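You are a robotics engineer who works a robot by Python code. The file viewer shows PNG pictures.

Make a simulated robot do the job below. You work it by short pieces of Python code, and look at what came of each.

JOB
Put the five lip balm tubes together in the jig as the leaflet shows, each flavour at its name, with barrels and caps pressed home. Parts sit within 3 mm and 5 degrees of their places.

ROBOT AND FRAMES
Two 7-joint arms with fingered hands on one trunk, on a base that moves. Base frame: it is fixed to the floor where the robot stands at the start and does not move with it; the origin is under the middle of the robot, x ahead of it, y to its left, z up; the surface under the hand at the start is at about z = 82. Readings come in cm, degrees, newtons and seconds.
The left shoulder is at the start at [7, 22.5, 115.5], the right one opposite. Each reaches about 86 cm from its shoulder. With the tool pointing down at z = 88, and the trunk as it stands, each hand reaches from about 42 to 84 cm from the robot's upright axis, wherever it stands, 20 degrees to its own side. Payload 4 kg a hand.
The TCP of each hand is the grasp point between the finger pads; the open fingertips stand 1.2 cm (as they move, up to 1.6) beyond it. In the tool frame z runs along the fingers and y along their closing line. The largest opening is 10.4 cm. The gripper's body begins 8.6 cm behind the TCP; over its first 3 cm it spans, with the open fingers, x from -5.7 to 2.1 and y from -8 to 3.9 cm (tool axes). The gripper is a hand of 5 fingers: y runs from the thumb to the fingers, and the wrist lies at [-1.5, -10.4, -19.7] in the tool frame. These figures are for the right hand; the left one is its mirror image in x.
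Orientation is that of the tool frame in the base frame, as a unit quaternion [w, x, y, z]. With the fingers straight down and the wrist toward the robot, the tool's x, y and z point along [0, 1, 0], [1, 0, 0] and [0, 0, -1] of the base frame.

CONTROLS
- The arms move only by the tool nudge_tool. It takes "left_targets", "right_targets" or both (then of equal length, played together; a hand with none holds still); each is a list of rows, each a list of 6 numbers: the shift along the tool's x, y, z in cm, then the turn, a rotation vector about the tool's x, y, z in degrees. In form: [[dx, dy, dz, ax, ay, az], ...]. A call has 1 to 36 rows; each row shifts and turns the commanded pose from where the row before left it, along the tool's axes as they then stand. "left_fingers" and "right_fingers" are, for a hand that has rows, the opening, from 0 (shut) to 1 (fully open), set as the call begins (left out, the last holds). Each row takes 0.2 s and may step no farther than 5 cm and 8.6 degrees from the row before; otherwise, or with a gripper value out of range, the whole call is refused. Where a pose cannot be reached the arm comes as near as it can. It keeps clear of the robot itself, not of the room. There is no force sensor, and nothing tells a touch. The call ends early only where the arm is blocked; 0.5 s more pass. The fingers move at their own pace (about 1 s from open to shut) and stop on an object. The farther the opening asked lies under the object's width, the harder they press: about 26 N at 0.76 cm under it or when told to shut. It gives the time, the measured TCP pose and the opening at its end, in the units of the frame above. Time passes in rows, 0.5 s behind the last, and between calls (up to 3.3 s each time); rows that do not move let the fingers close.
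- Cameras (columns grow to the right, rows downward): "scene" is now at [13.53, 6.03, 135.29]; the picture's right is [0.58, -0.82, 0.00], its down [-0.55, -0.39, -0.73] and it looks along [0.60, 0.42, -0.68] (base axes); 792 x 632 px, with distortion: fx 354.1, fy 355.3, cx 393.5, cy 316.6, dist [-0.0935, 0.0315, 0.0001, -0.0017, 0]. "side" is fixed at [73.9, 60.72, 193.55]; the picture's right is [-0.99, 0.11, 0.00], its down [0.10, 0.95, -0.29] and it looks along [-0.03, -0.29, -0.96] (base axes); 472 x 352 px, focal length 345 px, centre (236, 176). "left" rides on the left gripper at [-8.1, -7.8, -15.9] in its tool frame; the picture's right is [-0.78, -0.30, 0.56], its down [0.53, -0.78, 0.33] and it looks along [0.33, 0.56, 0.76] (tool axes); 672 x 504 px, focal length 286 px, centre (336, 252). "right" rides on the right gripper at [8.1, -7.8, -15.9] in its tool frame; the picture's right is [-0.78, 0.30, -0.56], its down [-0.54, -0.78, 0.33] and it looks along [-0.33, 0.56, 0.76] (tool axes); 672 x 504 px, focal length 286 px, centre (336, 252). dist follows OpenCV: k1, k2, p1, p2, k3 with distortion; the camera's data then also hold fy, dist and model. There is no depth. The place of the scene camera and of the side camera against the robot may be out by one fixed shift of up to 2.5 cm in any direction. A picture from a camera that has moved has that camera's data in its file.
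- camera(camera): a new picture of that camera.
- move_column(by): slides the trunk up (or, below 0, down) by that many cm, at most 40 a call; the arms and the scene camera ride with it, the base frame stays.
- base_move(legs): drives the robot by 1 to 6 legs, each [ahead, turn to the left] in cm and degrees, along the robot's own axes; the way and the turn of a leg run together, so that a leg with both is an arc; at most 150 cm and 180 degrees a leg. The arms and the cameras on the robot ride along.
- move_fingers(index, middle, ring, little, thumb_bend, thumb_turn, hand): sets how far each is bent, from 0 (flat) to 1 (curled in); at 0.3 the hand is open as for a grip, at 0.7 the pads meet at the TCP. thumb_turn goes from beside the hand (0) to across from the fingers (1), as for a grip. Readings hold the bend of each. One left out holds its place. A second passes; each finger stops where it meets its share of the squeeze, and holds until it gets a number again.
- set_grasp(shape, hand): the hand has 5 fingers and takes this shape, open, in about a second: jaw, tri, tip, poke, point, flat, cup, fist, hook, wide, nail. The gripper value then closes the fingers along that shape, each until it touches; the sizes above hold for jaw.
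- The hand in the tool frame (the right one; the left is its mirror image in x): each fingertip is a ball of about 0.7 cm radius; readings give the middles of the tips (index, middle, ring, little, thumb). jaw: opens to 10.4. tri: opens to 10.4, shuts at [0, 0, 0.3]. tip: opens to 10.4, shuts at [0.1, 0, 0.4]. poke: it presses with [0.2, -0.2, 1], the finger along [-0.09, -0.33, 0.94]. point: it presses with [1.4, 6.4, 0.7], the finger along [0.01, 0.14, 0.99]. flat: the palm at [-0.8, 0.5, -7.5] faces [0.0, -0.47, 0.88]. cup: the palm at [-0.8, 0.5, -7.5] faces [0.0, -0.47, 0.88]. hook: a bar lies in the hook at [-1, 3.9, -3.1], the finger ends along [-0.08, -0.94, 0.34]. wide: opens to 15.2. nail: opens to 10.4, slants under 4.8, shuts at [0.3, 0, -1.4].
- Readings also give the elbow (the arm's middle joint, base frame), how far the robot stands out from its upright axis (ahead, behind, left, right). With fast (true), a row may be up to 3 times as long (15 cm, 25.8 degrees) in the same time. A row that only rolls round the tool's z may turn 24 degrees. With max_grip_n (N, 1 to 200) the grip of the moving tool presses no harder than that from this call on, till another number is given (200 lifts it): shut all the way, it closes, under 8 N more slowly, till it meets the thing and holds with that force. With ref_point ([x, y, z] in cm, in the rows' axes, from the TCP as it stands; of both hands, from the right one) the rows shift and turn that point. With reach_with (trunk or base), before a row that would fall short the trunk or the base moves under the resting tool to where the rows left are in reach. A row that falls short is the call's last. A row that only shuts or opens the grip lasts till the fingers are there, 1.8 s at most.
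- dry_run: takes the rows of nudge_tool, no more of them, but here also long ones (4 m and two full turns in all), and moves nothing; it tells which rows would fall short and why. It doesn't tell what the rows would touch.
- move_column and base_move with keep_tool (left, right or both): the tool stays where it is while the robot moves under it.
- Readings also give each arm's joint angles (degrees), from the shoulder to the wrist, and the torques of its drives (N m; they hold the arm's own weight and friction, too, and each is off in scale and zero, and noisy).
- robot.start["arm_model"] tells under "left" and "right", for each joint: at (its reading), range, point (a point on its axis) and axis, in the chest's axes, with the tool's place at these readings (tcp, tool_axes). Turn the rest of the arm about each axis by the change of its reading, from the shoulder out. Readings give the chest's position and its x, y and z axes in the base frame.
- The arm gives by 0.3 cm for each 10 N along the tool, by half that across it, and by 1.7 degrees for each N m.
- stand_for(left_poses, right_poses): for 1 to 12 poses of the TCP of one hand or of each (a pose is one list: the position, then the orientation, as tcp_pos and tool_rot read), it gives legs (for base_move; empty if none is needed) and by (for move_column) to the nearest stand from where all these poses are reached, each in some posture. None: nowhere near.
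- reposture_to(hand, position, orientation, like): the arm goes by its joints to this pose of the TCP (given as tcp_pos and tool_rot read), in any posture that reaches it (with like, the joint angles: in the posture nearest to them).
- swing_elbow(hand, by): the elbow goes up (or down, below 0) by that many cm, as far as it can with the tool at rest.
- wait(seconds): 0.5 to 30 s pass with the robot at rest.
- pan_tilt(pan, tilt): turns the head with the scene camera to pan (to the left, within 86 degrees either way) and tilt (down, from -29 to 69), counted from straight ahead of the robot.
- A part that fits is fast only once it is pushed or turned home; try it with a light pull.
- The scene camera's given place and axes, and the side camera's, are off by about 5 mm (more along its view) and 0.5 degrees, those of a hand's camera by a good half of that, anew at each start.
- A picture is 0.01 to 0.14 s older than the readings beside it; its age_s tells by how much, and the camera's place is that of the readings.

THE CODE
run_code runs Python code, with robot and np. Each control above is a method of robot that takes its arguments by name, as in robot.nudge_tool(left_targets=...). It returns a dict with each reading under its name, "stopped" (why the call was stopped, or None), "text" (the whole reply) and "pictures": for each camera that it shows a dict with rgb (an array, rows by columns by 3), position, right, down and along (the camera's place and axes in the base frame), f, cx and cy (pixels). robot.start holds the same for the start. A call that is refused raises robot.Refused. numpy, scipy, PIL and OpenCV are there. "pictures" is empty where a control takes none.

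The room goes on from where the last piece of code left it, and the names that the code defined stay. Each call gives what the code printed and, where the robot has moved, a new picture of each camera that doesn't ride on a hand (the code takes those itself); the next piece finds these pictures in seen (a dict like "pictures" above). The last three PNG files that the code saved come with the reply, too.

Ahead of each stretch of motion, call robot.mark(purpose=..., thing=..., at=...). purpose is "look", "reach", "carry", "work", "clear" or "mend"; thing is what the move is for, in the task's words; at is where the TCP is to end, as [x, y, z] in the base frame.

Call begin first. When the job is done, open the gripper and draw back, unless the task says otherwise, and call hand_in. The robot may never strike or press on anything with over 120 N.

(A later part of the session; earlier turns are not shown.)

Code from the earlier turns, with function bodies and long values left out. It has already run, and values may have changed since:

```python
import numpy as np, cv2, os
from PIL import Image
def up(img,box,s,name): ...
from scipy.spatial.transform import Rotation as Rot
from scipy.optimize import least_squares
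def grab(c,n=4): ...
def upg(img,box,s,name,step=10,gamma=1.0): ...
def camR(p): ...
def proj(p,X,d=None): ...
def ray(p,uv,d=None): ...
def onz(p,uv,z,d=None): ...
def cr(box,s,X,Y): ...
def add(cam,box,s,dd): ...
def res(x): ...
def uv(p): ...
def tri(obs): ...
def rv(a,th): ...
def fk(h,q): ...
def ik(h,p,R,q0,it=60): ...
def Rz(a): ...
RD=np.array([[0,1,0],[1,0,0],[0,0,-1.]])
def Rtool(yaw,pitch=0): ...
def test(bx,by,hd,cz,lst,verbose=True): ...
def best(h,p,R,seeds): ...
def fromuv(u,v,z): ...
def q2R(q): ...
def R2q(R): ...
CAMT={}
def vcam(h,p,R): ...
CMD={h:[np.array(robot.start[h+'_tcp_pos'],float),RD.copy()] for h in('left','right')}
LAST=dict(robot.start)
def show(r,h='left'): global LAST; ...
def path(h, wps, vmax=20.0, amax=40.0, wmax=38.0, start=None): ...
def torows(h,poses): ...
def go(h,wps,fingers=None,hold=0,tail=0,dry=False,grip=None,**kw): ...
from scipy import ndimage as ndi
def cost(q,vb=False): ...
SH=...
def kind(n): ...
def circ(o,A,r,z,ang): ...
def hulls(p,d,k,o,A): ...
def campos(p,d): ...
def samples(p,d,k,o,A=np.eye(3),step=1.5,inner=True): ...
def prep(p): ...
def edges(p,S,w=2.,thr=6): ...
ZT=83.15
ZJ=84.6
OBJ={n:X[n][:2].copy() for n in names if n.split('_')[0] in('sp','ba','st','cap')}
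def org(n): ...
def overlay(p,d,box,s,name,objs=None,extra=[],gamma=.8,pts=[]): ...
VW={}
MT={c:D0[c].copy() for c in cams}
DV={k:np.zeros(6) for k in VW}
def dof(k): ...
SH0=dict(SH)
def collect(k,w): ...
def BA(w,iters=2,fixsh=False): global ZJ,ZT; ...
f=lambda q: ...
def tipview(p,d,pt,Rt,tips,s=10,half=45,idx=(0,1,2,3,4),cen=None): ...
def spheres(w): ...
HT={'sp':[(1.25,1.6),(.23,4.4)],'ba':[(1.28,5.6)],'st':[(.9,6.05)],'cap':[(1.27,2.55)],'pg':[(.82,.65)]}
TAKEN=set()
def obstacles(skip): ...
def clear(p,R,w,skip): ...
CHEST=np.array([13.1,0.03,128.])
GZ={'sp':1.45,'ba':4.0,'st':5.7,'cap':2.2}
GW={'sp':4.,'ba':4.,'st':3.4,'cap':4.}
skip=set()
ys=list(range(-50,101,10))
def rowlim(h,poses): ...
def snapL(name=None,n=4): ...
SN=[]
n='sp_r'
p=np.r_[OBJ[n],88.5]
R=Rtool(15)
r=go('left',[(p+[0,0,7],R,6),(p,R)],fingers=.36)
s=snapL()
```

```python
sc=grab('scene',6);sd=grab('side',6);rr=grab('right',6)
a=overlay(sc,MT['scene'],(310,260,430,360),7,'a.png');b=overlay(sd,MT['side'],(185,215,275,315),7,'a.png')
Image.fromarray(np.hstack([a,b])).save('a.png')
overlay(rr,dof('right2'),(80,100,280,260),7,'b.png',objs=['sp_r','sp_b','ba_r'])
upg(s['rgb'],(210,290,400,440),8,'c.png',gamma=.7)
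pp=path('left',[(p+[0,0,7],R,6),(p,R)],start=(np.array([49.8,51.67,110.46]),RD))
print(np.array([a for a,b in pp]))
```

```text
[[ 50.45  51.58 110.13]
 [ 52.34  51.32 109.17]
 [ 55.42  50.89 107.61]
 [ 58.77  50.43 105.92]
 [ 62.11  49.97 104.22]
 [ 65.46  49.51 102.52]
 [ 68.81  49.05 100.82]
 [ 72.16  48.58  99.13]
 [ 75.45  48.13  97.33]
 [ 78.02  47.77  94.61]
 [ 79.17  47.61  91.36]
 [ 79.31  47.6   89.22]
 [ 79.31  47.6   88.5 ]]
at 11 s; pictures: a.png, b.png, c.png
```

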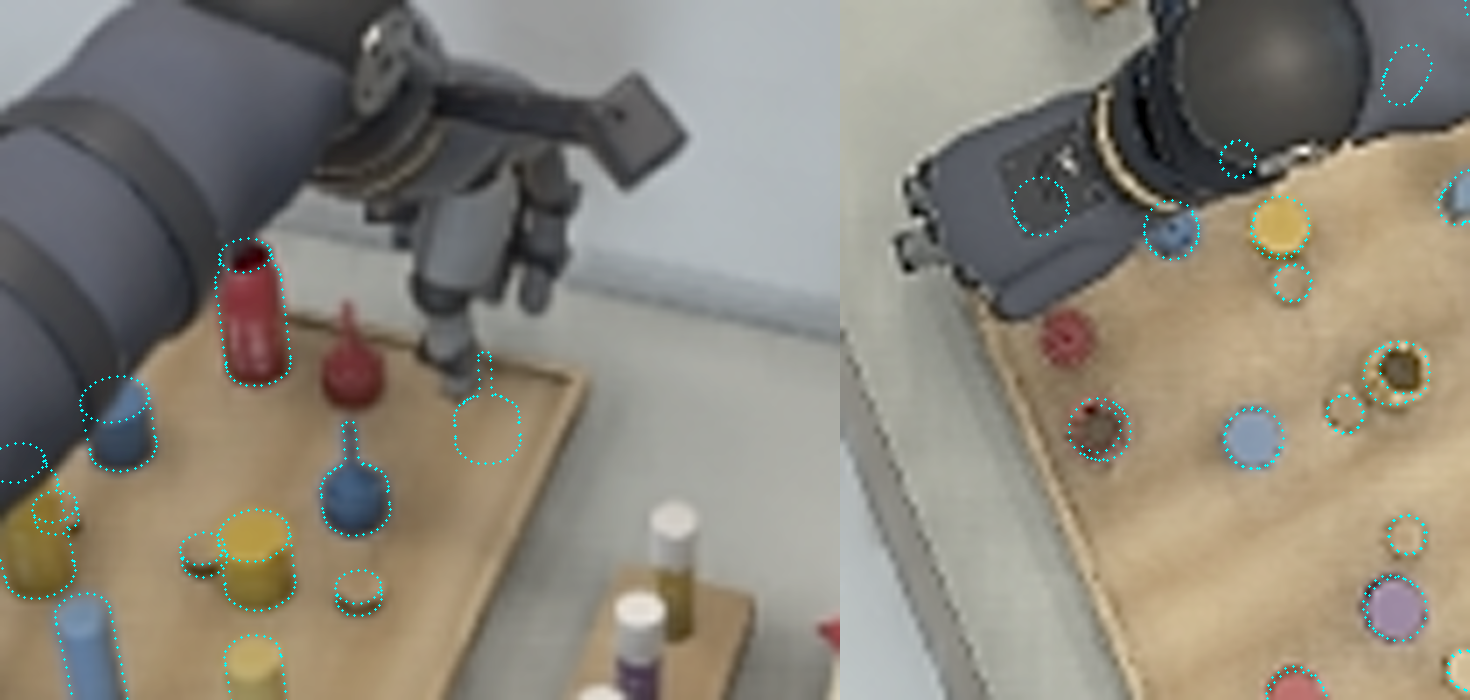

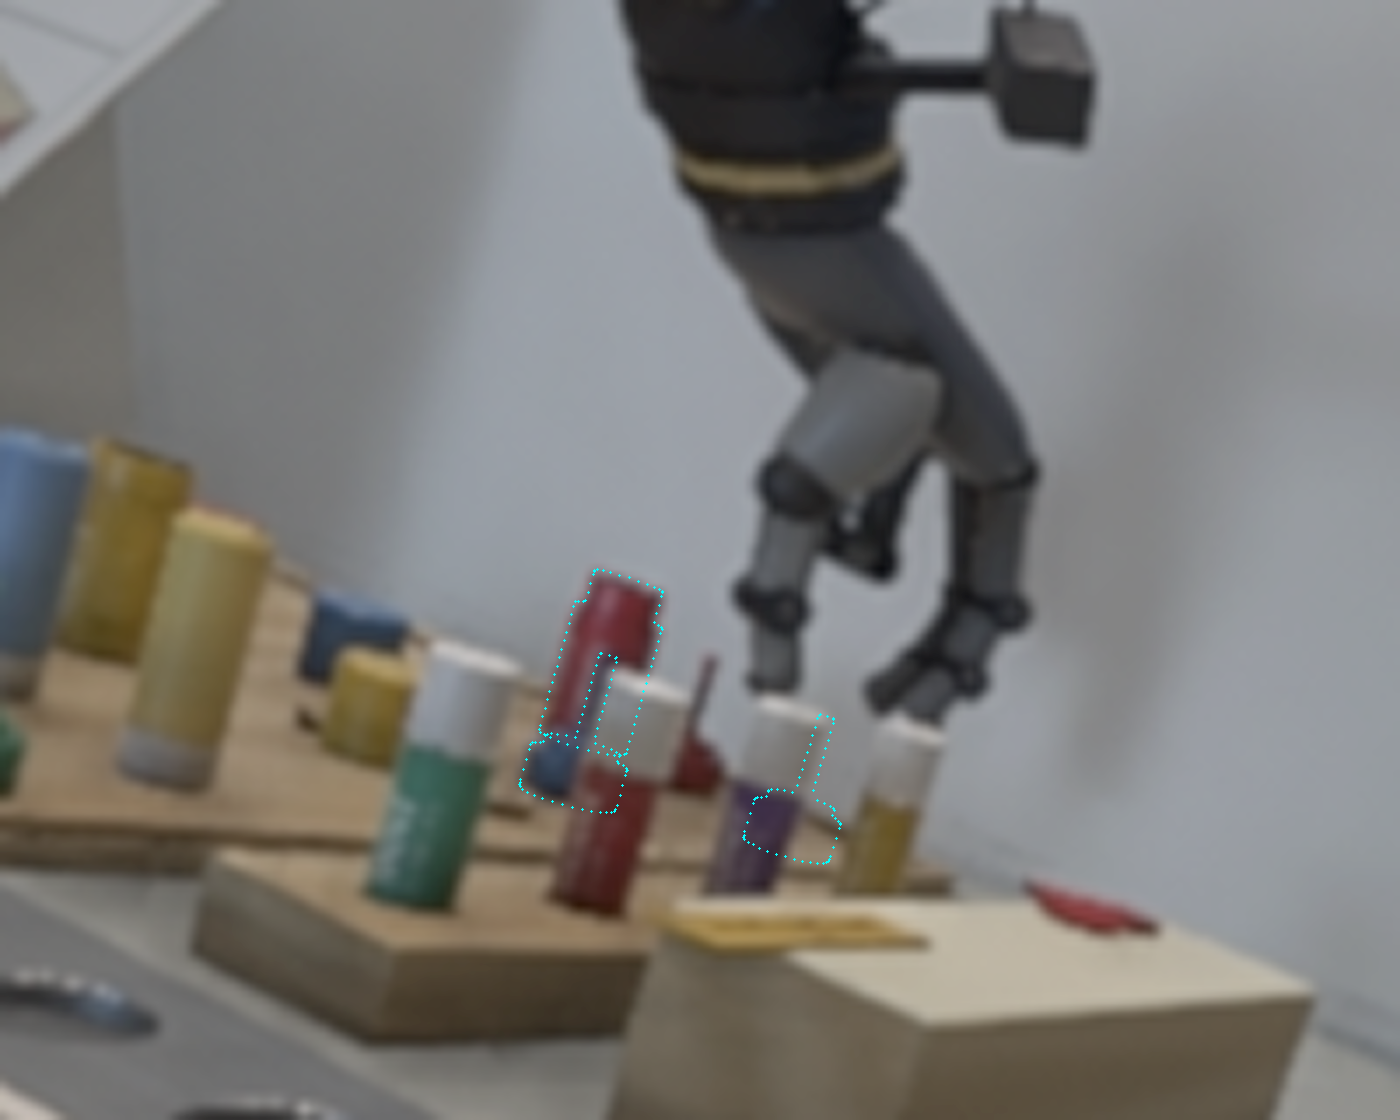

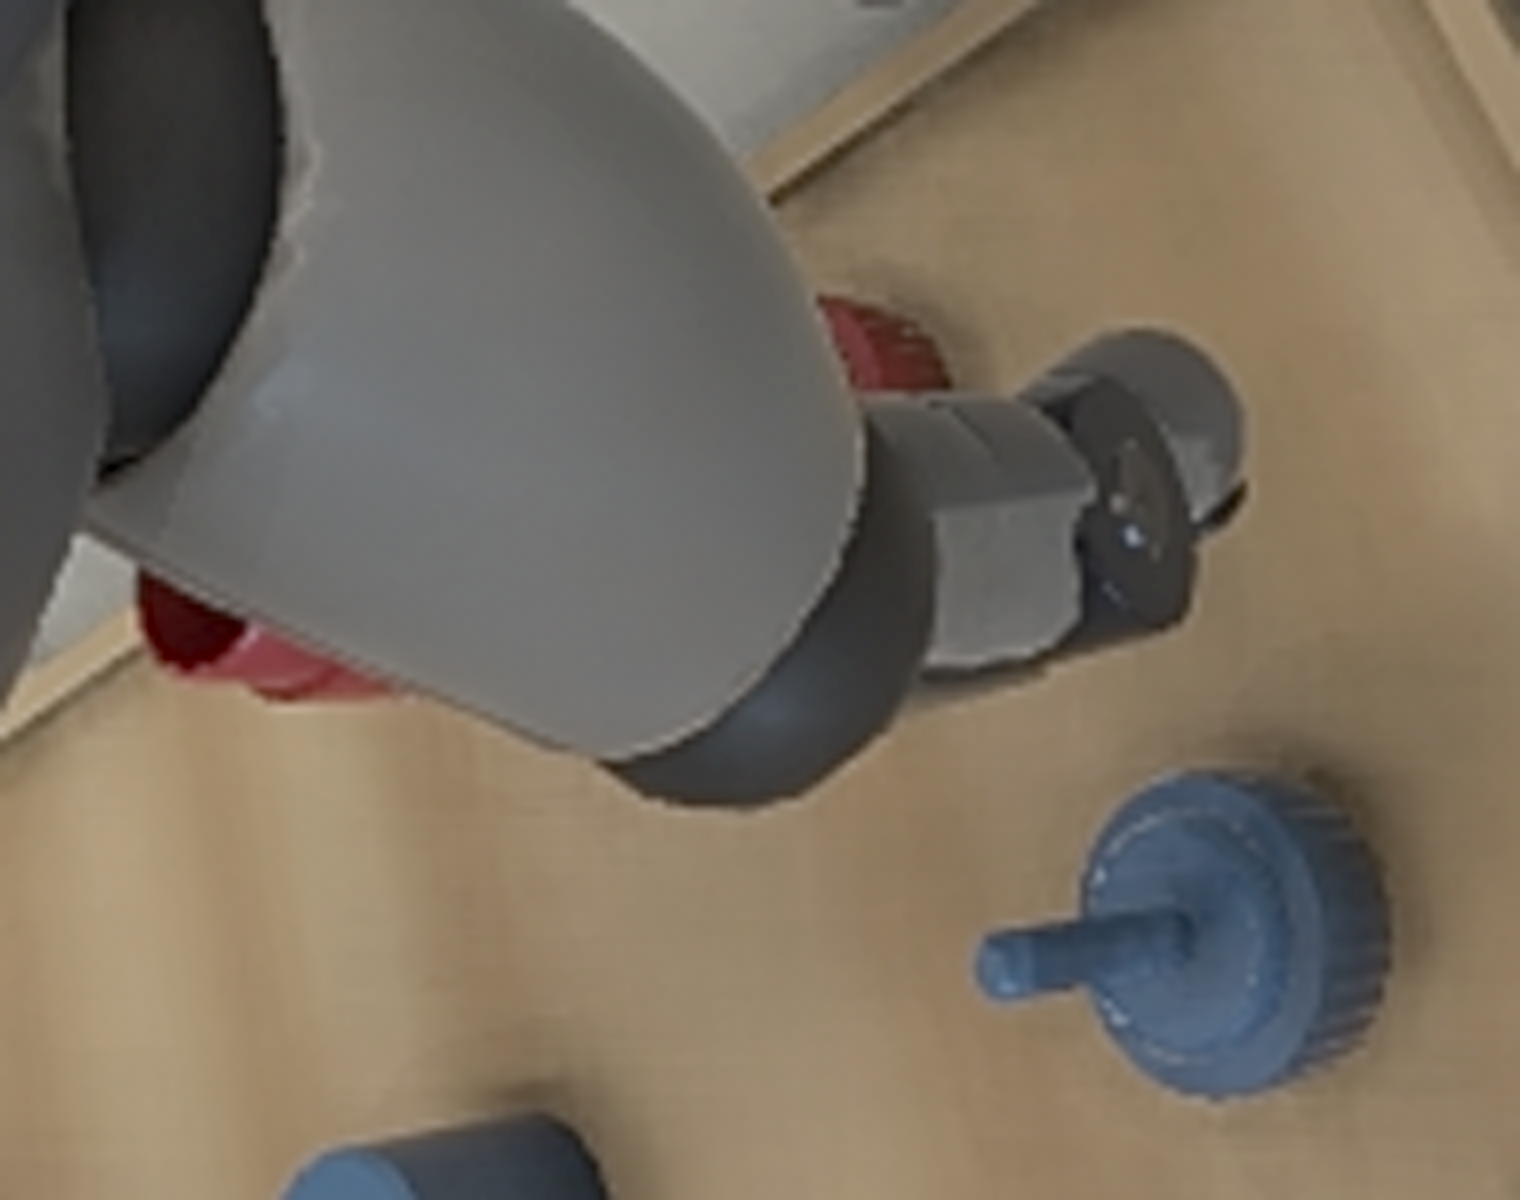

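```python
for k in VW:VW[k]['gone']={'sp_r'}
OBJ['sp_r0']=OBJ['sp_r'].copy();TAKEN.add('sp_r0')
g=tri([(sc,cr((310,260),7,347,303),MT['scene']),(sd,cr((185,215),7,1066-840,338),MT['side']),(rr,cr((80,100),7,711,657),dof('right2'))]);print(g,uv(g))
OBJ['sp_r']=g[:2].copy()
_edges=edges
def gate(p,S,k):
    if k in('h','pg') or not S:return S
    q=np.array([s[5]-s[6]*(1.3 if s[7]>=0 else 0) for s in S]);im=p['rgb'].astype(np.float32)
    c=np.stack([ndi.map_coordinates(im[...,i],[q[:,1],q[:,0]],order=1,mode='nearest') for i in range(3)],1)
    sat=(c.max(1)-c.min(1))/(c.max(1)+8)
    return [s for s,a in zip(S,sat) if a>.2]
def handmask(p):
    im=cv2.GaussianBlur(p['rgb'].astype(np.float32),(0,0),.8);sat=(im.max(2)-im.min(2))/(im.max(2)+8)
    reg=np.zeros((504,672),np.uint8);cv2.fillPoly(reg,[np.array([(0,300),(160,220),(235,185),(325,205),(360,255),(360,300),(385,330),(385,380),(310,400),(220,380),(150,504),(0,504)],np.int32)],1)
    m=((sat<.2)&(im.max(2)<135)&(reg>0)).astype(np.uint8);m=cv2.morphologyEx(m,cv2.MORPH_OPEN,np.ones((5,5)))
    cv2.fillPoly(m,[np.array([(0,315),(160,235),(235,198),(262,225),(250,275),(222,300),(220,360),(140,470),(140,504),(0,504)],np.int32)],1)
    return cv2.dilate(m,np.ones((5,5)))
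s['mask']=handmask(s);s['gone']={'sp_r0'};VW['left3']=s;DV['left3']=np.zeros(6)
for nm,p_,cam,polys in(('scene3',sc,'scene',[[(0,330),(215,345),(335,245),(420,255),(412,300),(385,320),(366,318),(364,292),(342,292),(320,325),(240,440),(200,632),(0,632)]]),('side3',sd,'side',[[(190,235),(225,180),(345,180),(420,60),(472,60),(472,150),(375,212),(250,245),(208,262)]]),('right3',rr,'right',[[(131,150),(260,150),(260,238),(131,238)]])):
    p_['cam']=cam;p_['gone']={'sp_r0'};p_['mask']=np.zeros(p_['rgb'].shape[:2],np.uint8)
    for pl in polys:cv2.fillPoly(p_['mask'],[np.array(pl,np.int32)],1)
    if cam!='right':VW[nm]=p_;DV[nm]=np.zeros(6)
for w in(4,3,2,1.5,1.2):o=BA(w,1)
print(o);print({k:round(float(v),2) for k,v in SH.items()},ZT,ZJ);print(MT);print({k:DV[k] for k in DV if k[0]=='l'})
print(uv(org('sp_r')),uv(org('ba_r')),uv(org('sp_b')))
overlay(s,dof('left3'),(150,250,470,504),5,'a.png',objs=[n for n in OBJ if n!='sp_r0']);overlay(sc,dof('scene3'),(310,260,430,360),8,'b.png')
n='sp_r';p=np.r_[OBJ[n],ZT+1.2]
for yaw in list(range(-50,11,5))+list(range(60,131,10)):
    d,o=clear(p,Rtool(yaw),3.6,TAKEN|{n});q,e,m=ik('left',p-CHEST,Rtool(yaw),LAST['left_joint angles'],80);print(yaw,round(d,2),o,round(e,2),round(m),q)
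```

```text
[78.61 53.7  87.56] [91.33 26.87 87.56]
{'scene0': (1084, 0.12), 'side0': (651, 0.22), 'left0': (1207, 0.15), 'right0': (131, 0.43), 'scene1': (986, 0.14), 'right1': (778, 0.27), 'scene2': (1070, 0.15), 'left2': (1283, 0.16), 'right2': (650, 0.33), 'left3': (447, 0.18), 'scene3': (687, 0.17), 'side3': (489, 0.24)}
{'z0': 0.0, 'bR': 1.25, 'bH': 1.28, 'bR2': 0.98, 'bH2': 1.6, 'bR3': 0.24, 'bH3': 4.39, 'aR': 1.27, 'aH': 4.4, 'aR2': 1.01, 'aH2': 5.59, 'aRi': 0.96, 'sR': 0.88, 'sH': 1.28, 'sR2': 0.9, 'sH2': 6.0, 'cR': 1.29, 'cH': 2.53, 'hR': 1.39, 'hD': -0.5, 'pR': 0.82, 'pH': 0.56} 83.15895174186599 84.29748964523831
{'scene': array([ 0.66, -0.15, -2.1 , -0.3 , -0.35, -0.22]), 'side': array([ 0.08, -1.4 , -1.78,  0.14,  0.2 ,  0.09]), 'left': array([ 0.07, -0.25,  0.11, -0.19, -0.14,  0.1 ]), 'right': array([-0.25,  0.08,  0.27,  0.05,  0.12, -0.14])}
{'left0': array([ 0.03, -0.02,  0.02, -0.02, -0.01, -0.05]), 'left2': array([-0.02,  0.02, -0.02, -0.01, -0.01,  0.03]), 'left3': array([ 0.  , -0.03,  0.  ,  0.02,  0.01,  0.03])}
[91.17 26.75 83.16] [91.36 30.96 83.16] [84.93 24.26 83.16]
-50 -0.76 ba_r 6.95 1 [  63.18   34.32  -13.79    2.74   68.53  -63.47 -100.3 ]
-45 -0.47 ba_r 3.83 1 [ 62.65  34.26 -12.91   3.23  68.44 -61.46 -96.36]
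-40 -0.17 ba_r 3.22 0 [ 67.54  33.05 -12.92   2.    68.24 -58.39 -97.28]
-35 0.13 ba_r 2.67 1 [ 62.11  34.11 -12.16   3.43  68.08 -57.54 -88.08]
-30 0.43 ba_r 2.06 3 [ 60.78  34.19 -11.88   5.5   67.51 -55.97 -82.54]
-25 0.45 ba_r 1.5 6 [ 59.43  34.25 -11.84   7.68  66.77 -54.33 -76.67]
-20 0.24 ba_r 0.94 5 [ 59.68  33.94 -11.97   7.14  65.81 -52.19 -72.12]
-15 -0.0 ba_r 0.4 5 [ 59.67  33.64 -12.04   7.14  64.34 -50.17 -66.92]
-10 -0.31 ba_r 0.01 14 [ 54.88  34.39 -12.36  15.65  61.79 -49.69 -56.03]
-5 -0.52 ba_r 0.01 24 [ 49.21  35.45 -12.57  25.69  58.04 -49.01 -43.57]
0 -0.72 ba_r 0.01 30 [ 45.99  35.91 -12.76  31.51  53.78 -48.01 -33.16]
5 -0.85 ba_r 0.0 34 [ 43.79  36.08 -12.95  35.66  49.02 -47.27 -23.37]
10 -0.85 ba_r 0.0 37 [ 42.13  35.93 -12.77  38.92  43.64 -47.07 -13.99]
60 -0.9 ba_r 0.0 38 [ 44.69  27.09 -11.64  40.15  -2.39 -61.45  55.42]
70 -0.9 ba_r 0.0 32 [ 48.87  24.58 -11.67  33.54  -8.43 -64.3   65.51]
80 -0.93 ba_r 0.0 19 [ 55.82  21.79 -12.21  21.3  -13.85 -64.72  75.86]
90 -0.93 ba_r 0.68 5 [ 63.38  19.34 -12.86   7.12 -18.16 -62.97  86.97]
100 -0.93 ba_r 1.81 5 [ 63.61  18.89 -11.89   7.31 -19.27 -67.34  95.37]
110 -0.93 ba_r 7.14 0 [ 66.47  18.2  -11.07   2.5  -20.27 -69.35 103.99]
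120 -0.93 ba_r 7.75 1 [ 66.74  18.26  -9.55   2.69 -19.98 -73.09 111.48]
130 -0.93 ba_r 5.26 1 [ 66.77  18.5   -7.69   3.36 -19.25 -76.27 118.85]
at 11 s; pictures: a.png, b.png
```

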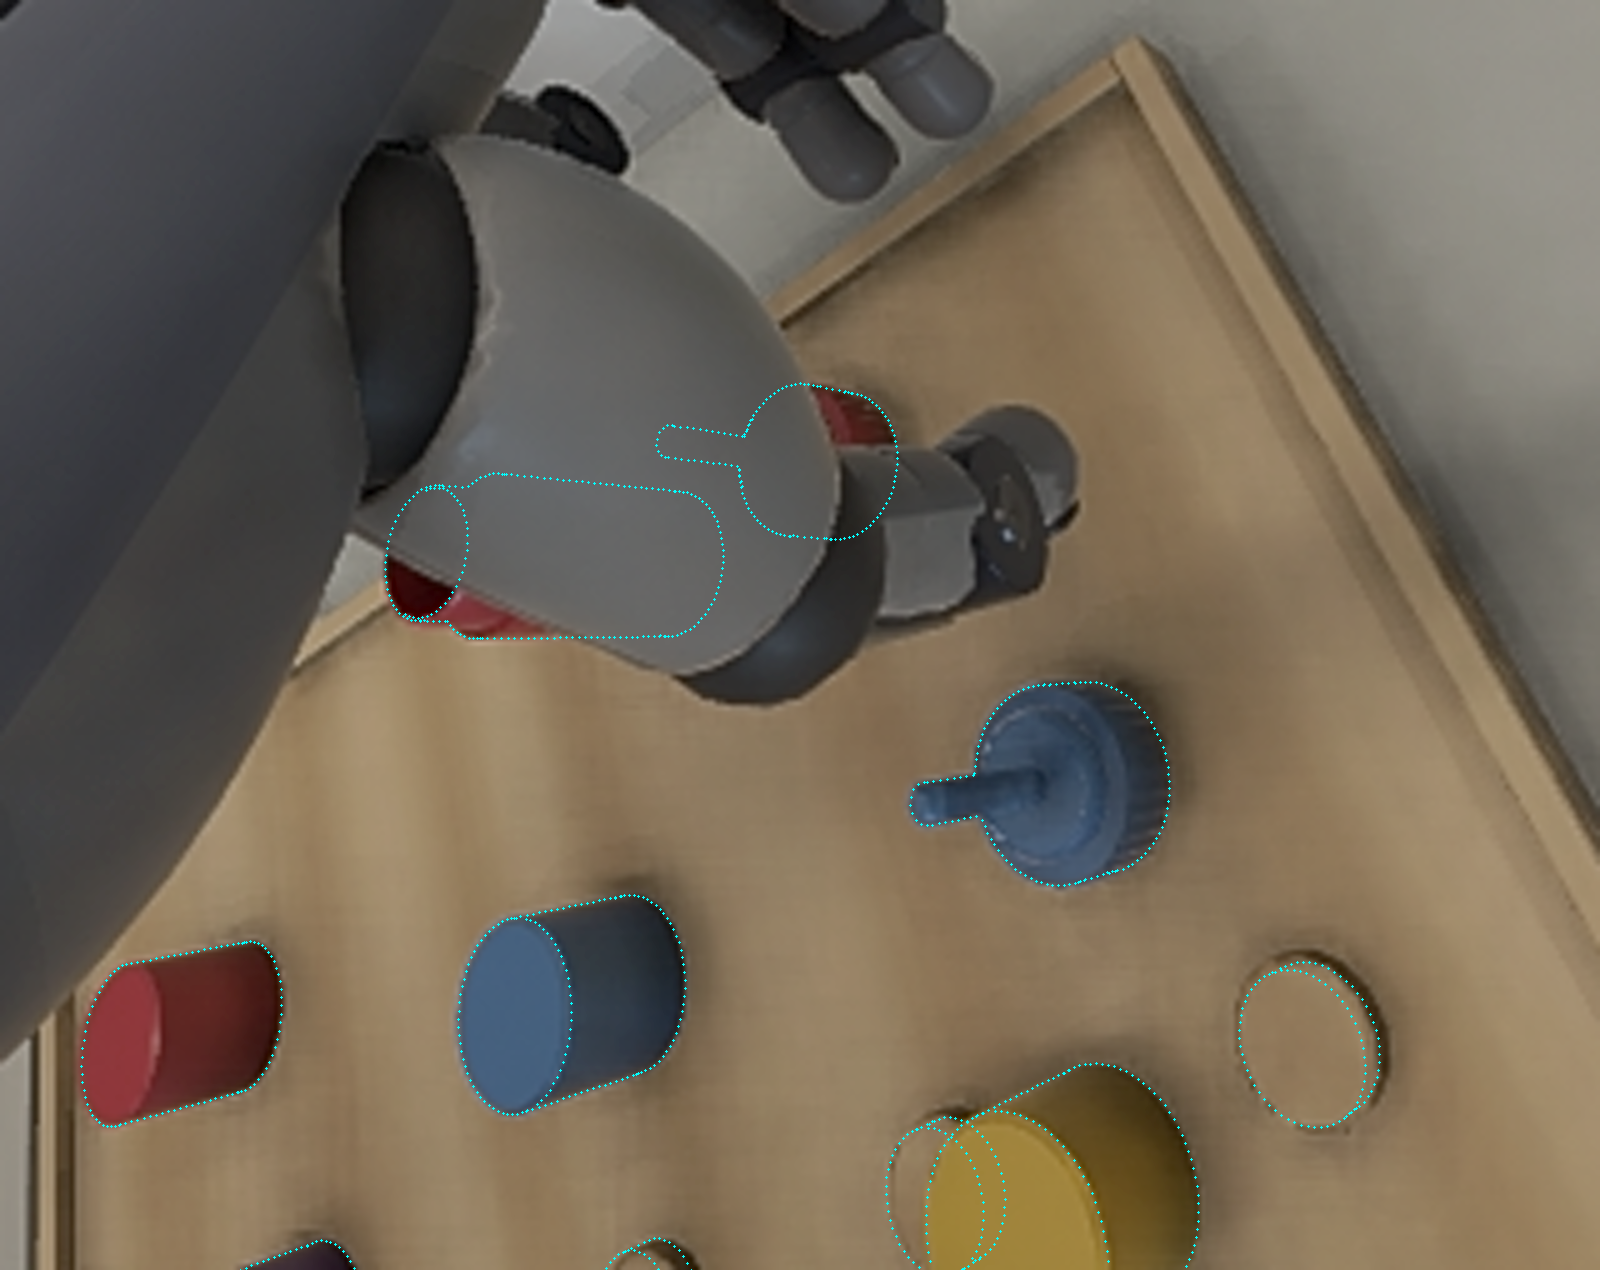

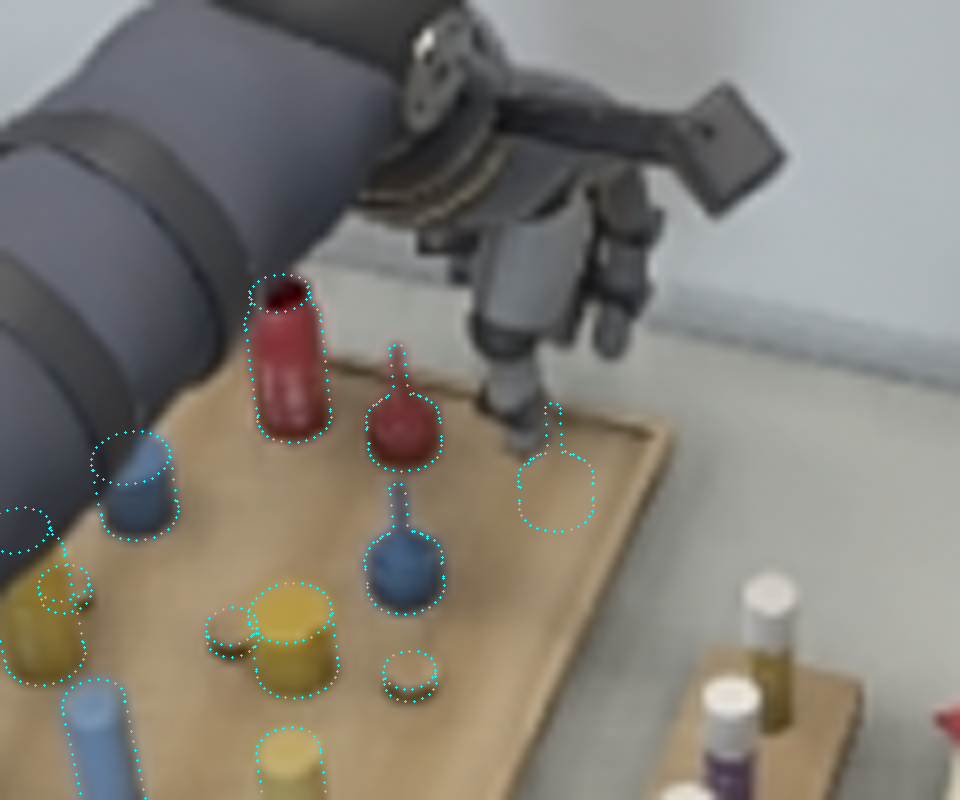

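```python
pt,Rt=CMD['left']
for nm,a,b in[('idxPIP',(437,500),(1012,612)),('idxDIP',(533,590),(968,680)),('thIP',(606,1012),(788,608)),('ringPIP',(268,703),(880,558)),('idxtip',(560,675),(925,708)),('midtip',(480,725),(885,693)),('thtip',(618,970),(775,675))]:
    g=tri([(s,cr((200,100),4,*a),dof('left3')),(rr,cr((80,100),7,*b),dof('right2'))]);print(nm,Rt.T@(g-pt),'reproj',proj(rr,g,dof('right2'))[0]-cr((80,100),7,*b))
box=(170,140,250,220);S_=16
im=upg(rr['rgb'],box,S_,'a.png',gamma=.6);f=lambda q:tuple(np.round((np.array(q)-box[:2]+.5)*S_-.5).astype(int).tolist())
for y in range(-6,7,1):
    for z in range(-8,3,1):
        cv2.circle(im,f(proj(rr,pt+Rt@[0,y,z],dof('right2'))[0]),3 if y==0 or z==0 else 1,(255,255,0),-1)
        if z in(-3,-4,-5) and -2<y<5:cv2.circle(im,f(proj(rr,pt+Rt@[2.7,y,z],dof('right2'))[0]),3 if y==0 else 2,(0,255,255),-1)
for tp in s['rd']['left_fingertips']:cv2.circle(im,f(proj(rr,pt+Rt@tp,dof('right2'))[0]),5,(255,0,0),-1)
Image.fromarray(im).save('a.png')
box=(250,220,400,380);S_=8
im=upg(s['rgb'],box,S_,'b.png',gamma=.6)
for tp in s['rd']['left_fingertips']:
    q=proj(s,pt+Rt@tp,dof('left3'))[0];cv2.circle(im,f(q),4,(255,0,0),-1);cv2.circle(im,f(q),int(.7*286/np.linalg.norm(pt+Rt@tp-s['position'])*S_),(255,0,0),1)
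Image.fromarray(im).save('b.png')
```

```text
idxPIP [-1.96  3.97 -3.91] reproj [-0.1  -0.01]
idxDIP [-1.77  3.32 -1.4 ] reproj [0.22 0.04]
thIP [-0.95 -3.61 -2.2 ] reproj [-0.02 -0.01]
ringPIP [ 2.13  2.51 -4.01] reproj [0.62 0.24]
idxtip [-1.13  2.5  -0.11] reproj [-0.11 -0.02]
midtip [0.74 2.65 0.01] reproj [-0.24 -0.07]
thtip [-0.18 -2.54 -0.03] reproj [0.24 0.11]
at 11 s; pictures: a.png, b.png
```

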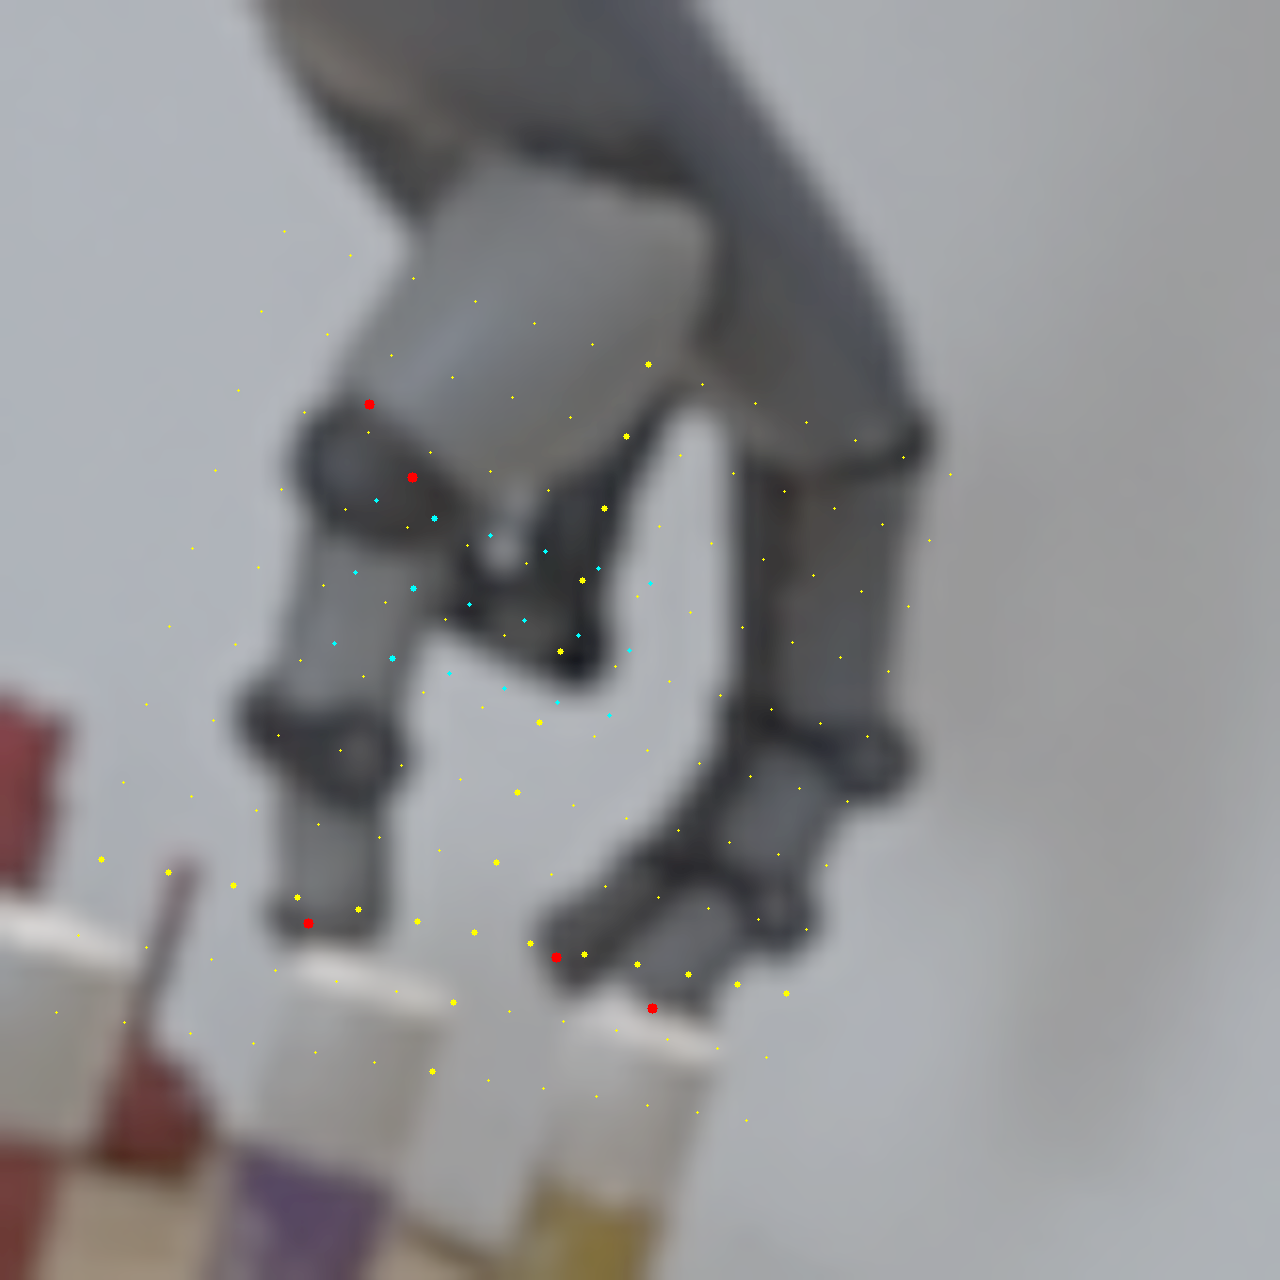

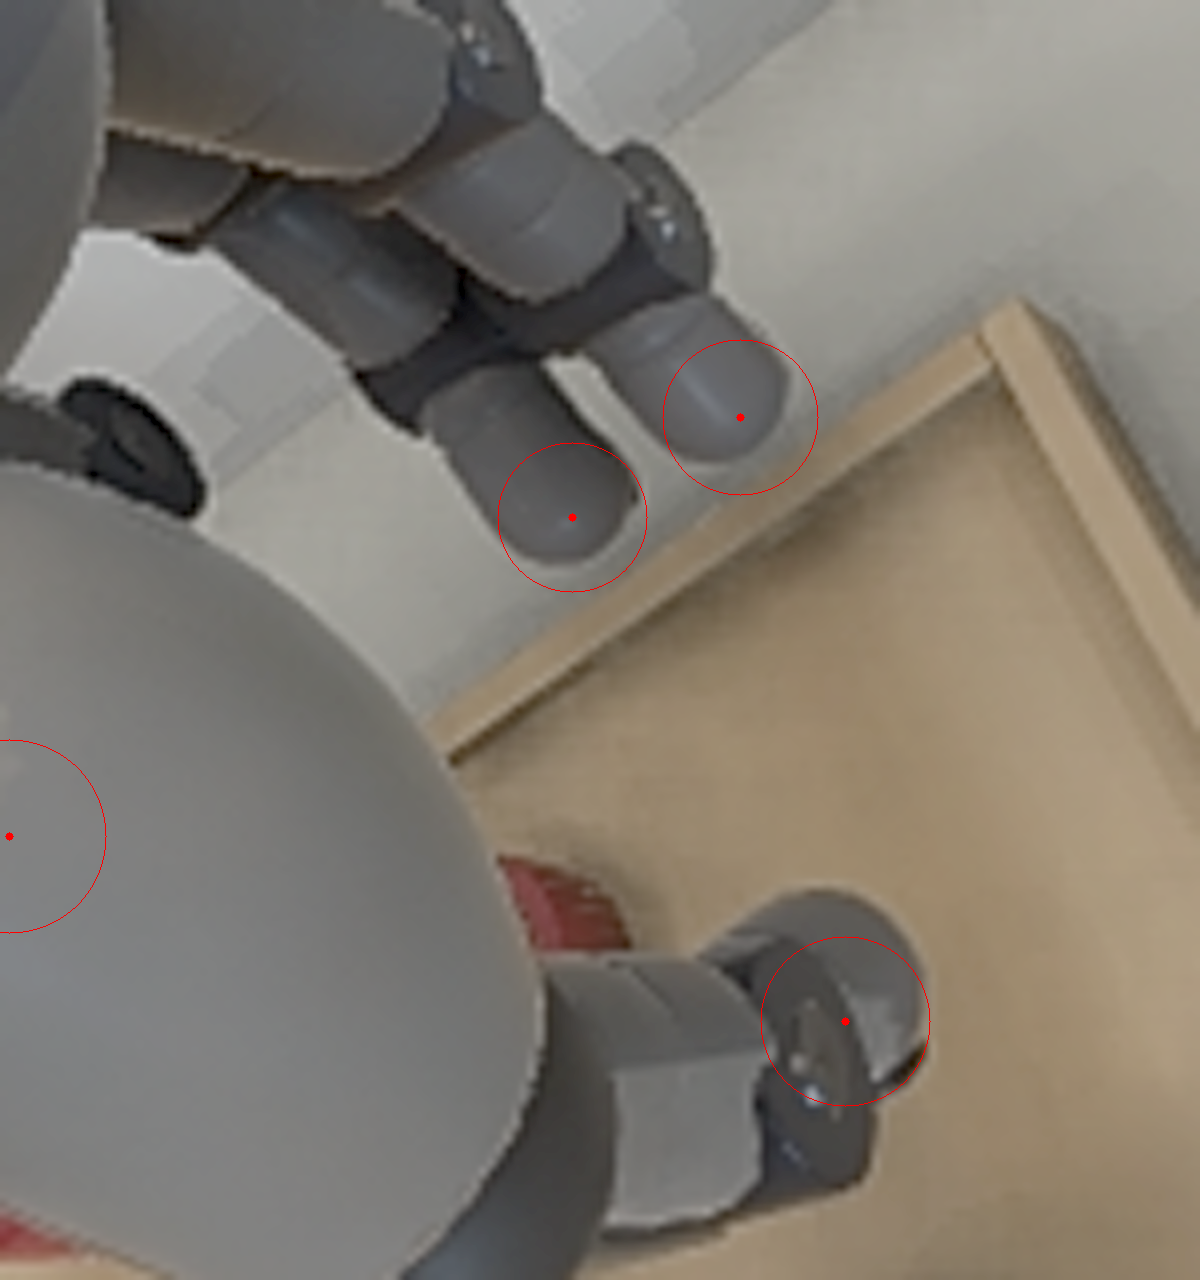

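```python
def spheres(w):
    h=w/2;S=[]
    def seg(*pts):
        for a,b in zip(pts[:-1],pts[1:]):
            for t in np.linspace(0,1,4):S.append(np.array(a)*(1-t)+np.array(b)*t)
    seg((0,-h-.8,.2,.8),(0,-h-1.75,-2.2,1.0),(0,-3.9,-5.8,1.2),(0,-3,-8,1.8))
    seg((-1,h+.6,.25,.7),(-1.05,h+1.4,-1.4,.8),(-1.15,h+2.05,-3.9,.9),(-1.3,3.5,-7.5,1))
    seg((.9,h+.6,.25,.7),(.85,h+1.9,-1.3,.85),(.8,h+3.1,-3.6,.9),(.9,3.8,-8,1))
    seg((2.5,-.7,-5.4,.75),(2.7,.3,-4.1,.8),(2.9,2.5,-4.0,.85),(2.9,3,-7.5,1));seg((3.5,-.8,-6.1,.75),(4.,.2,-4.9,.8),(4.3,2.2,-4.8,.85),(4.7,2.5,-7.5,1))
    return np.array(S)
HT['pg']=[(.85,.6)]
skip=set(TAKEN);ys=list(range(-50,101,10))
print(' '*6,''.join('%13d'%y for y in ys))
for c in'brpyg':
    n='sp_'+c;skip.add(n);p=np.r_[OBJ[n],ZT+.95];row=''
    for yaw in ys:
        d,o=clear(p,Rtool(yaw),3.6,skip);q,e,m=ik('left',p-CHEST,Rtool(yaw),[20,40,0,90,40,-70,10],40)
        row+=' %4.1f/%2d %4s'%(d,m if e<.1 else -1,o[-4:])
    print('%6s'%n,row)
```

```text
-50          -40          -30          -20          -10            0           10           20           30           40           50           60           70           80           90          100
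  sp_b   1.2/-1 ap_y  0.6/30 ap_y  0.1/41 ap_y -0.3/49 ap_y -0.6/56 ap_y -0.6/60 ap_y -0.3/59 ap_y  0.2/57 ap_y  0.1/54 pg_0 -0.0/50 pg_0  0.1/45 pg_0  0.3/41 pg_0  0.7/37 pg_0  1.1/33 pg_0  1.5/29 pg_0  1.7/27 ap_y
  sp_r  -0.7/-1 ba_r  0.0/-1 ba_r  0.6/-1 ba_r  0.2/-1 ba_r -0.1/11 ba_r -0.5/28 ba_r -0.6/36 ba_r -0.6/40 ba_r -0.8/42 ba_r -0.8/43 ba_r -0.8/41 ba_r -0.8/37 ba_r -0.8/30 ba_r -0.9/17 ba_r -0.9/-1 ba_r -0.9/-1 ba_r
  sp_p  -0.6/48 pg_6 -0.6/49 pg_6 -0.5/46 pg_6 -0.0/42 pg_6  0.4/39 pg_6  0.8/36 pg_6  1.2/33 ba_b  1.0/31 ba_b  1.0/30 ba_b  1.2/30 pg_6  0.8/30 pg_6  0.4/29 pg_5 -0.0/23 pg_5 -0.4/17 pg_6 -0.6/12 pg_6 -0.6/ 7 pg_6
  sp_y   0.7/41 pg_7  0.2/37 pg_7 -0.2/34 pg_7 -0.5/31 pg_7 -0.6/29 pg_7 -0.6/28 pg_7 -0.3/29 pg_7 -0.5/31 pg_7 -0.6/31 pg_7 -0.6/30 pg_7 -0.4/29 pg_7 -0.0/29 pg_7  0.4/30 pg_7  0.4/25 ba_p  0.8/19 ba_p  1.4/13 ba_p
  sp_g   0.0/49 st_y -0.3/49 st_y -0.7/45 st_y -0.6/42 pg_5 -0.6/38 pg_5 -0.6/36 pg_5 -0.3/34 pg_5 -0.8/32 st_y -0.8/32 st_y -0.2/32 st_y  0.0/31 st_y  0.2/26 st_y  0.6/20 st_y  1.1/15 st_y  1.4/ 9 pg_5  1.0/ 5 pg_5
at 11 s; pictures: none, as the robot has not moved
```

```python
def AX(t): return Rot.from_rotvec(np.radians([t[0],t[1],0])).as_matrix()
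def fit(k,o0,views,free=(1,1,0,0,0),t0=(0,0),ws=(4,3,2,1.5,1.2,1.2),zmin=None,zmax=None,prior=(1,1,.3,4,4),inner=True):
    x=np.r_[o0,t0].astype(float);x00=x.copy();fr=np.nonzero(free)[0]
    for w in ws:
        D=[]
        for p,d in views:
            S,H=samples(p,d,k,x[:3],AX(x[3:]),step=1.,inner=inner);m=p.get('mask')
            S=[a for a in S if 0<=a[5][0]<p['rgb'].shape[1]-1 and 0<=a[5][1]<p['rgb'].shape[0]-1]
            if m is not None:S=[a for a in S if not m[int(a[5][1]-1.5*a[6][1]+.5)%m.shape[0],int(a[5][0]-1.5*a[6][0]+.5)%m.shape[1]]]
            zz=lambda a:SH[a[1]]*(1-a[3])+SH[a[2]]*a[3]
            if zmin is not None:S=[a for a in S if zz(a)>=zmin]
            if zmax is not None:S=[a for a in S if zz(a)<=zmax]
            E=edges(p,S,w)
            if E:D.append((p,d,np.array([[SH[e[0][0]]*np.cos(e[0][4]),SH[e[0][0]]*np.sin(e[0][4]),zz(e[0])] for e in E]),np.array([e[1] for e in E]),np.array([e[0][6] for e in E]),np.array([e[2] for e in E])))
        def f(y,raw=False):
            xx=x.copy();xx[fr]=y[:len(fr)];r=[(np.sum((proj(p,xx[:3]+L@AX(xx[3:]).T,d)-q)*n_,1)-y[len(fr)+i])*(1 if raw else w_/.35) for i,(p,d,L,q,n_,w_) in enumerate(D)]
            return r if raw else np.r_[np.concatenate(r),((xx-x00)/prior)[fr],y[len(fr):]/.05]
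        so=least_squares(f,np.r_[x[fr],np.zeros(len(D))],loss='cauchy',f_scale=1.5);x[fr]=so.x[:len(fr)]
    info=[(len(e),round(float(np.median(np.abs(e))),2)) for e in f(so.x,True)]
    sd_=np.sqrt(np.diag(np.linalg.inv(so.jac.T@so.jac)))[:len(fr)]*2
    return x,info,sd_
def box_at(p,d,o,half):
    q=proj(p,o,d)[0].astype(int);Hh,Ww=p['rgb'].shape[:2];x0=int(np.clip(q[0]-half,0,Ww-2*half));y0=int(np.clip(q[1]-half,0,Hh-2*half));return (x0,y0,x0+2*half,y0+2*half)
def look(name='a.png'):
    s=snapL();s['mask']=handmask(s);return s
def tool_off(o): return CMD['left'][1].T@(o-CMD['left'][0])
GOFF=np.array([-.17,.03,0])
def over(n,R,z): return np.r_[(np.r_[OBJ[n],0]-R@GOFF)[:2],z]
n='sp_b';R=Rtool(-42);p=over(n,R,87.)
robot.mark(purpose='reach',thing='coconut base',at=[float(p[0]),float(p[1]),84.1])
wp=[(CMD['left'][0]+[0,0,2.2],None,2),(p+[0,0,4],R,2),(p,R,0,7)]
go('left',wp,dry=True)
r=go('left',wp,vmax=14,amax=30)
s=look();x,info,sd_=fit('sp',org(n),[(s,MT['left'])]);print(x,info,sd_,x[:2]-OBJ[n],tool_off(x[:3]))
overlay(s,MT['left'],(230,200,490,460),5,'a.png',objs=[m for m in OBJ if m not in TAKEN]);
```

```text
13 every row is in reach
left fingertips at the last pose, as now bent (base frame): [[74.8, 47.1, 86.6], [76.0, 48.4, 86.7], [74.7, 51.8, 92.5], [75.3, 52.7, 93.2], [71.5, 51.2, 86.7]]
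t 14.4 stopped None | pos [73.52 49.27 87.23] meas-cmd [ 0.11 -0.12  0.23] rot [-0.26  0.01  0.01] w 3.85
   q [44.8, 39.8, -11.8, 36.1, 72.0, -72.6, -74.5] elbow [39.44, 43.17, 111.13] chest [13.13, 0.03, 128.05]
cam in cmd frame [ -8.06  -7.87 -16.12] rot [-0.32  0.08 -0.04]
[73.22 49.1  83.16  0.    0.  ] [(168, 0.17)] [0.01 0.01] [-0.1  -0.15] [-0.35  0.05  3.84]
at 14 s; pictures: scene, side, a.png
```

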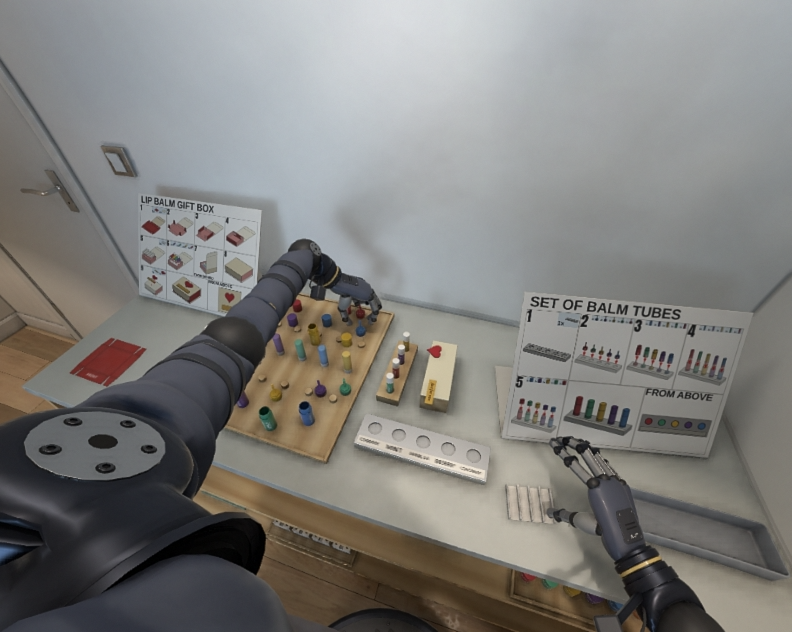

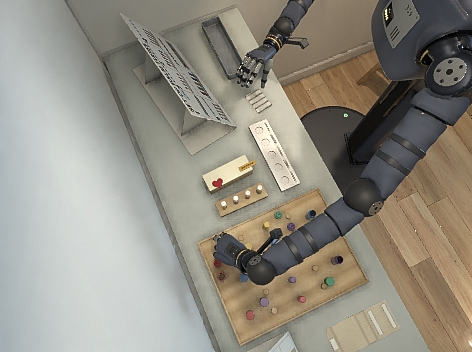

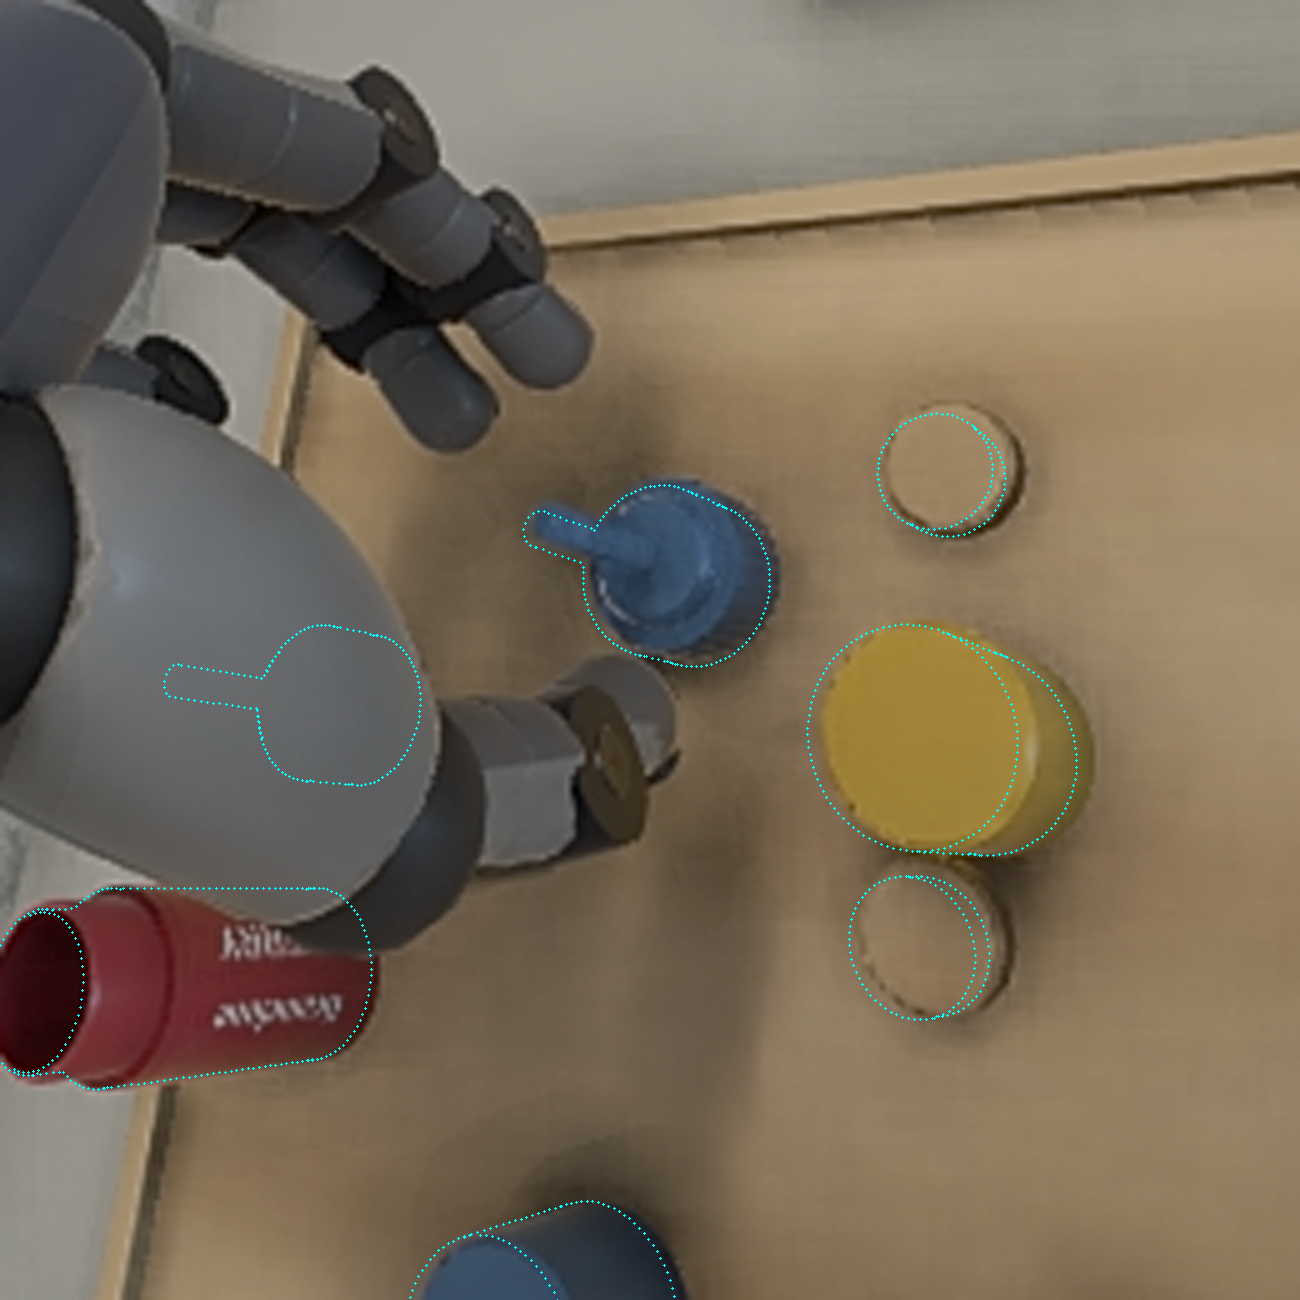

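```python
def addview(s,nm=None):
    nm=nm or 'left%d'%(len(SN)+2);VW[nm]=s;DV[nm]=np.zeros(6);return nm
nm=addview(s);SH['aR2']=SH0['aR2']=1.1
for w in(4,3,2,1.5,1.2):o=BA(w,1)
print(o);print({k:round(float(v),2) for k,v in SH.items()},ZT,ZJ);print(MT);print({k:DV[k] for k in DV if k[0]=='l'})
print('mount in tool',CAMT['left'][1]@MT['left'][:3])
print(tool_off(org('sp_b')),org('sp_b'))
overlay(s,dof(nm),(200,200,490,504),5,'a.png',objs=[m for m in OBJ if m not in TAKEN]);
```

```text
{'scene0': (1077, 0.13), 'side0': (667, 0.22), 'left0': (1211, 0.15), 'right0': (131, 0.42), 'scene1': (989, 0.14), 'right1': (778, 0.3), 'scene2': (1052, 0.16), 'left2': (1258, 0.15), 'right2': (649, 0.34), 'left3': (451, 0.2), 'scene3': (678, 0.18), 'side3': (499, 0.23), 'left4': (791, 0.22)}
{'z0': 0.0, 'bR': 1.25, 'bH': 1.31, 'bR2': 0.96, 'bH2': 1.6, 'bR3': 0.24, 'bH3': 4.4, 'aR': 1.28, 'aH': 4.4, 'aR2': 1.01, 'aH2': 5.58, 'aRi': 0.97, 'sR': 0.87, 'sH': 1.24, 'sR2': 0.91, 'sH2': 6.0, 'cR': 1.29, 'cH': 2.53, 'hR': 1.39, 'hD': -0.5, 'pR': 0.83, 'pH': 0.54} 83.09975532300342 84.2435849888037
{'scene': array([ 0.51, -0.13, -2.04, -0.34, -0.36, -0.24]), 'side': array([ 0.31, -1.32, -1.61,  0.13,  0.17,  0.1 ]), 'left': array([ 0.05, -0.07,  0.18, -0.22, -0.1 ,  0.09]), 'right': array([-0.39,  0.1 ,  0.26,  0.05,  0.08, -0.14])}
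{'left0': array([ 0.03, -0.04,  0.  ,  0.01, -0.01, -0.05]), 'left2': array([-0.01,  0.  , -0.04, -0.  ,  0.  ,  0.03]), 'left3': array([-0.01, -0.02, -0.03,  0.  ,  0.01,  0.02]), 'left4': array([-0.  ,  0.05,  0.09, -0.02, -0.01,  0.01])}
mount in tool [-0.01  0.14  0.14]
[-0.22 -0.13  3.9 ] [73.17 49.32 83.1 ]
at 14 s; pictures: a.png
```

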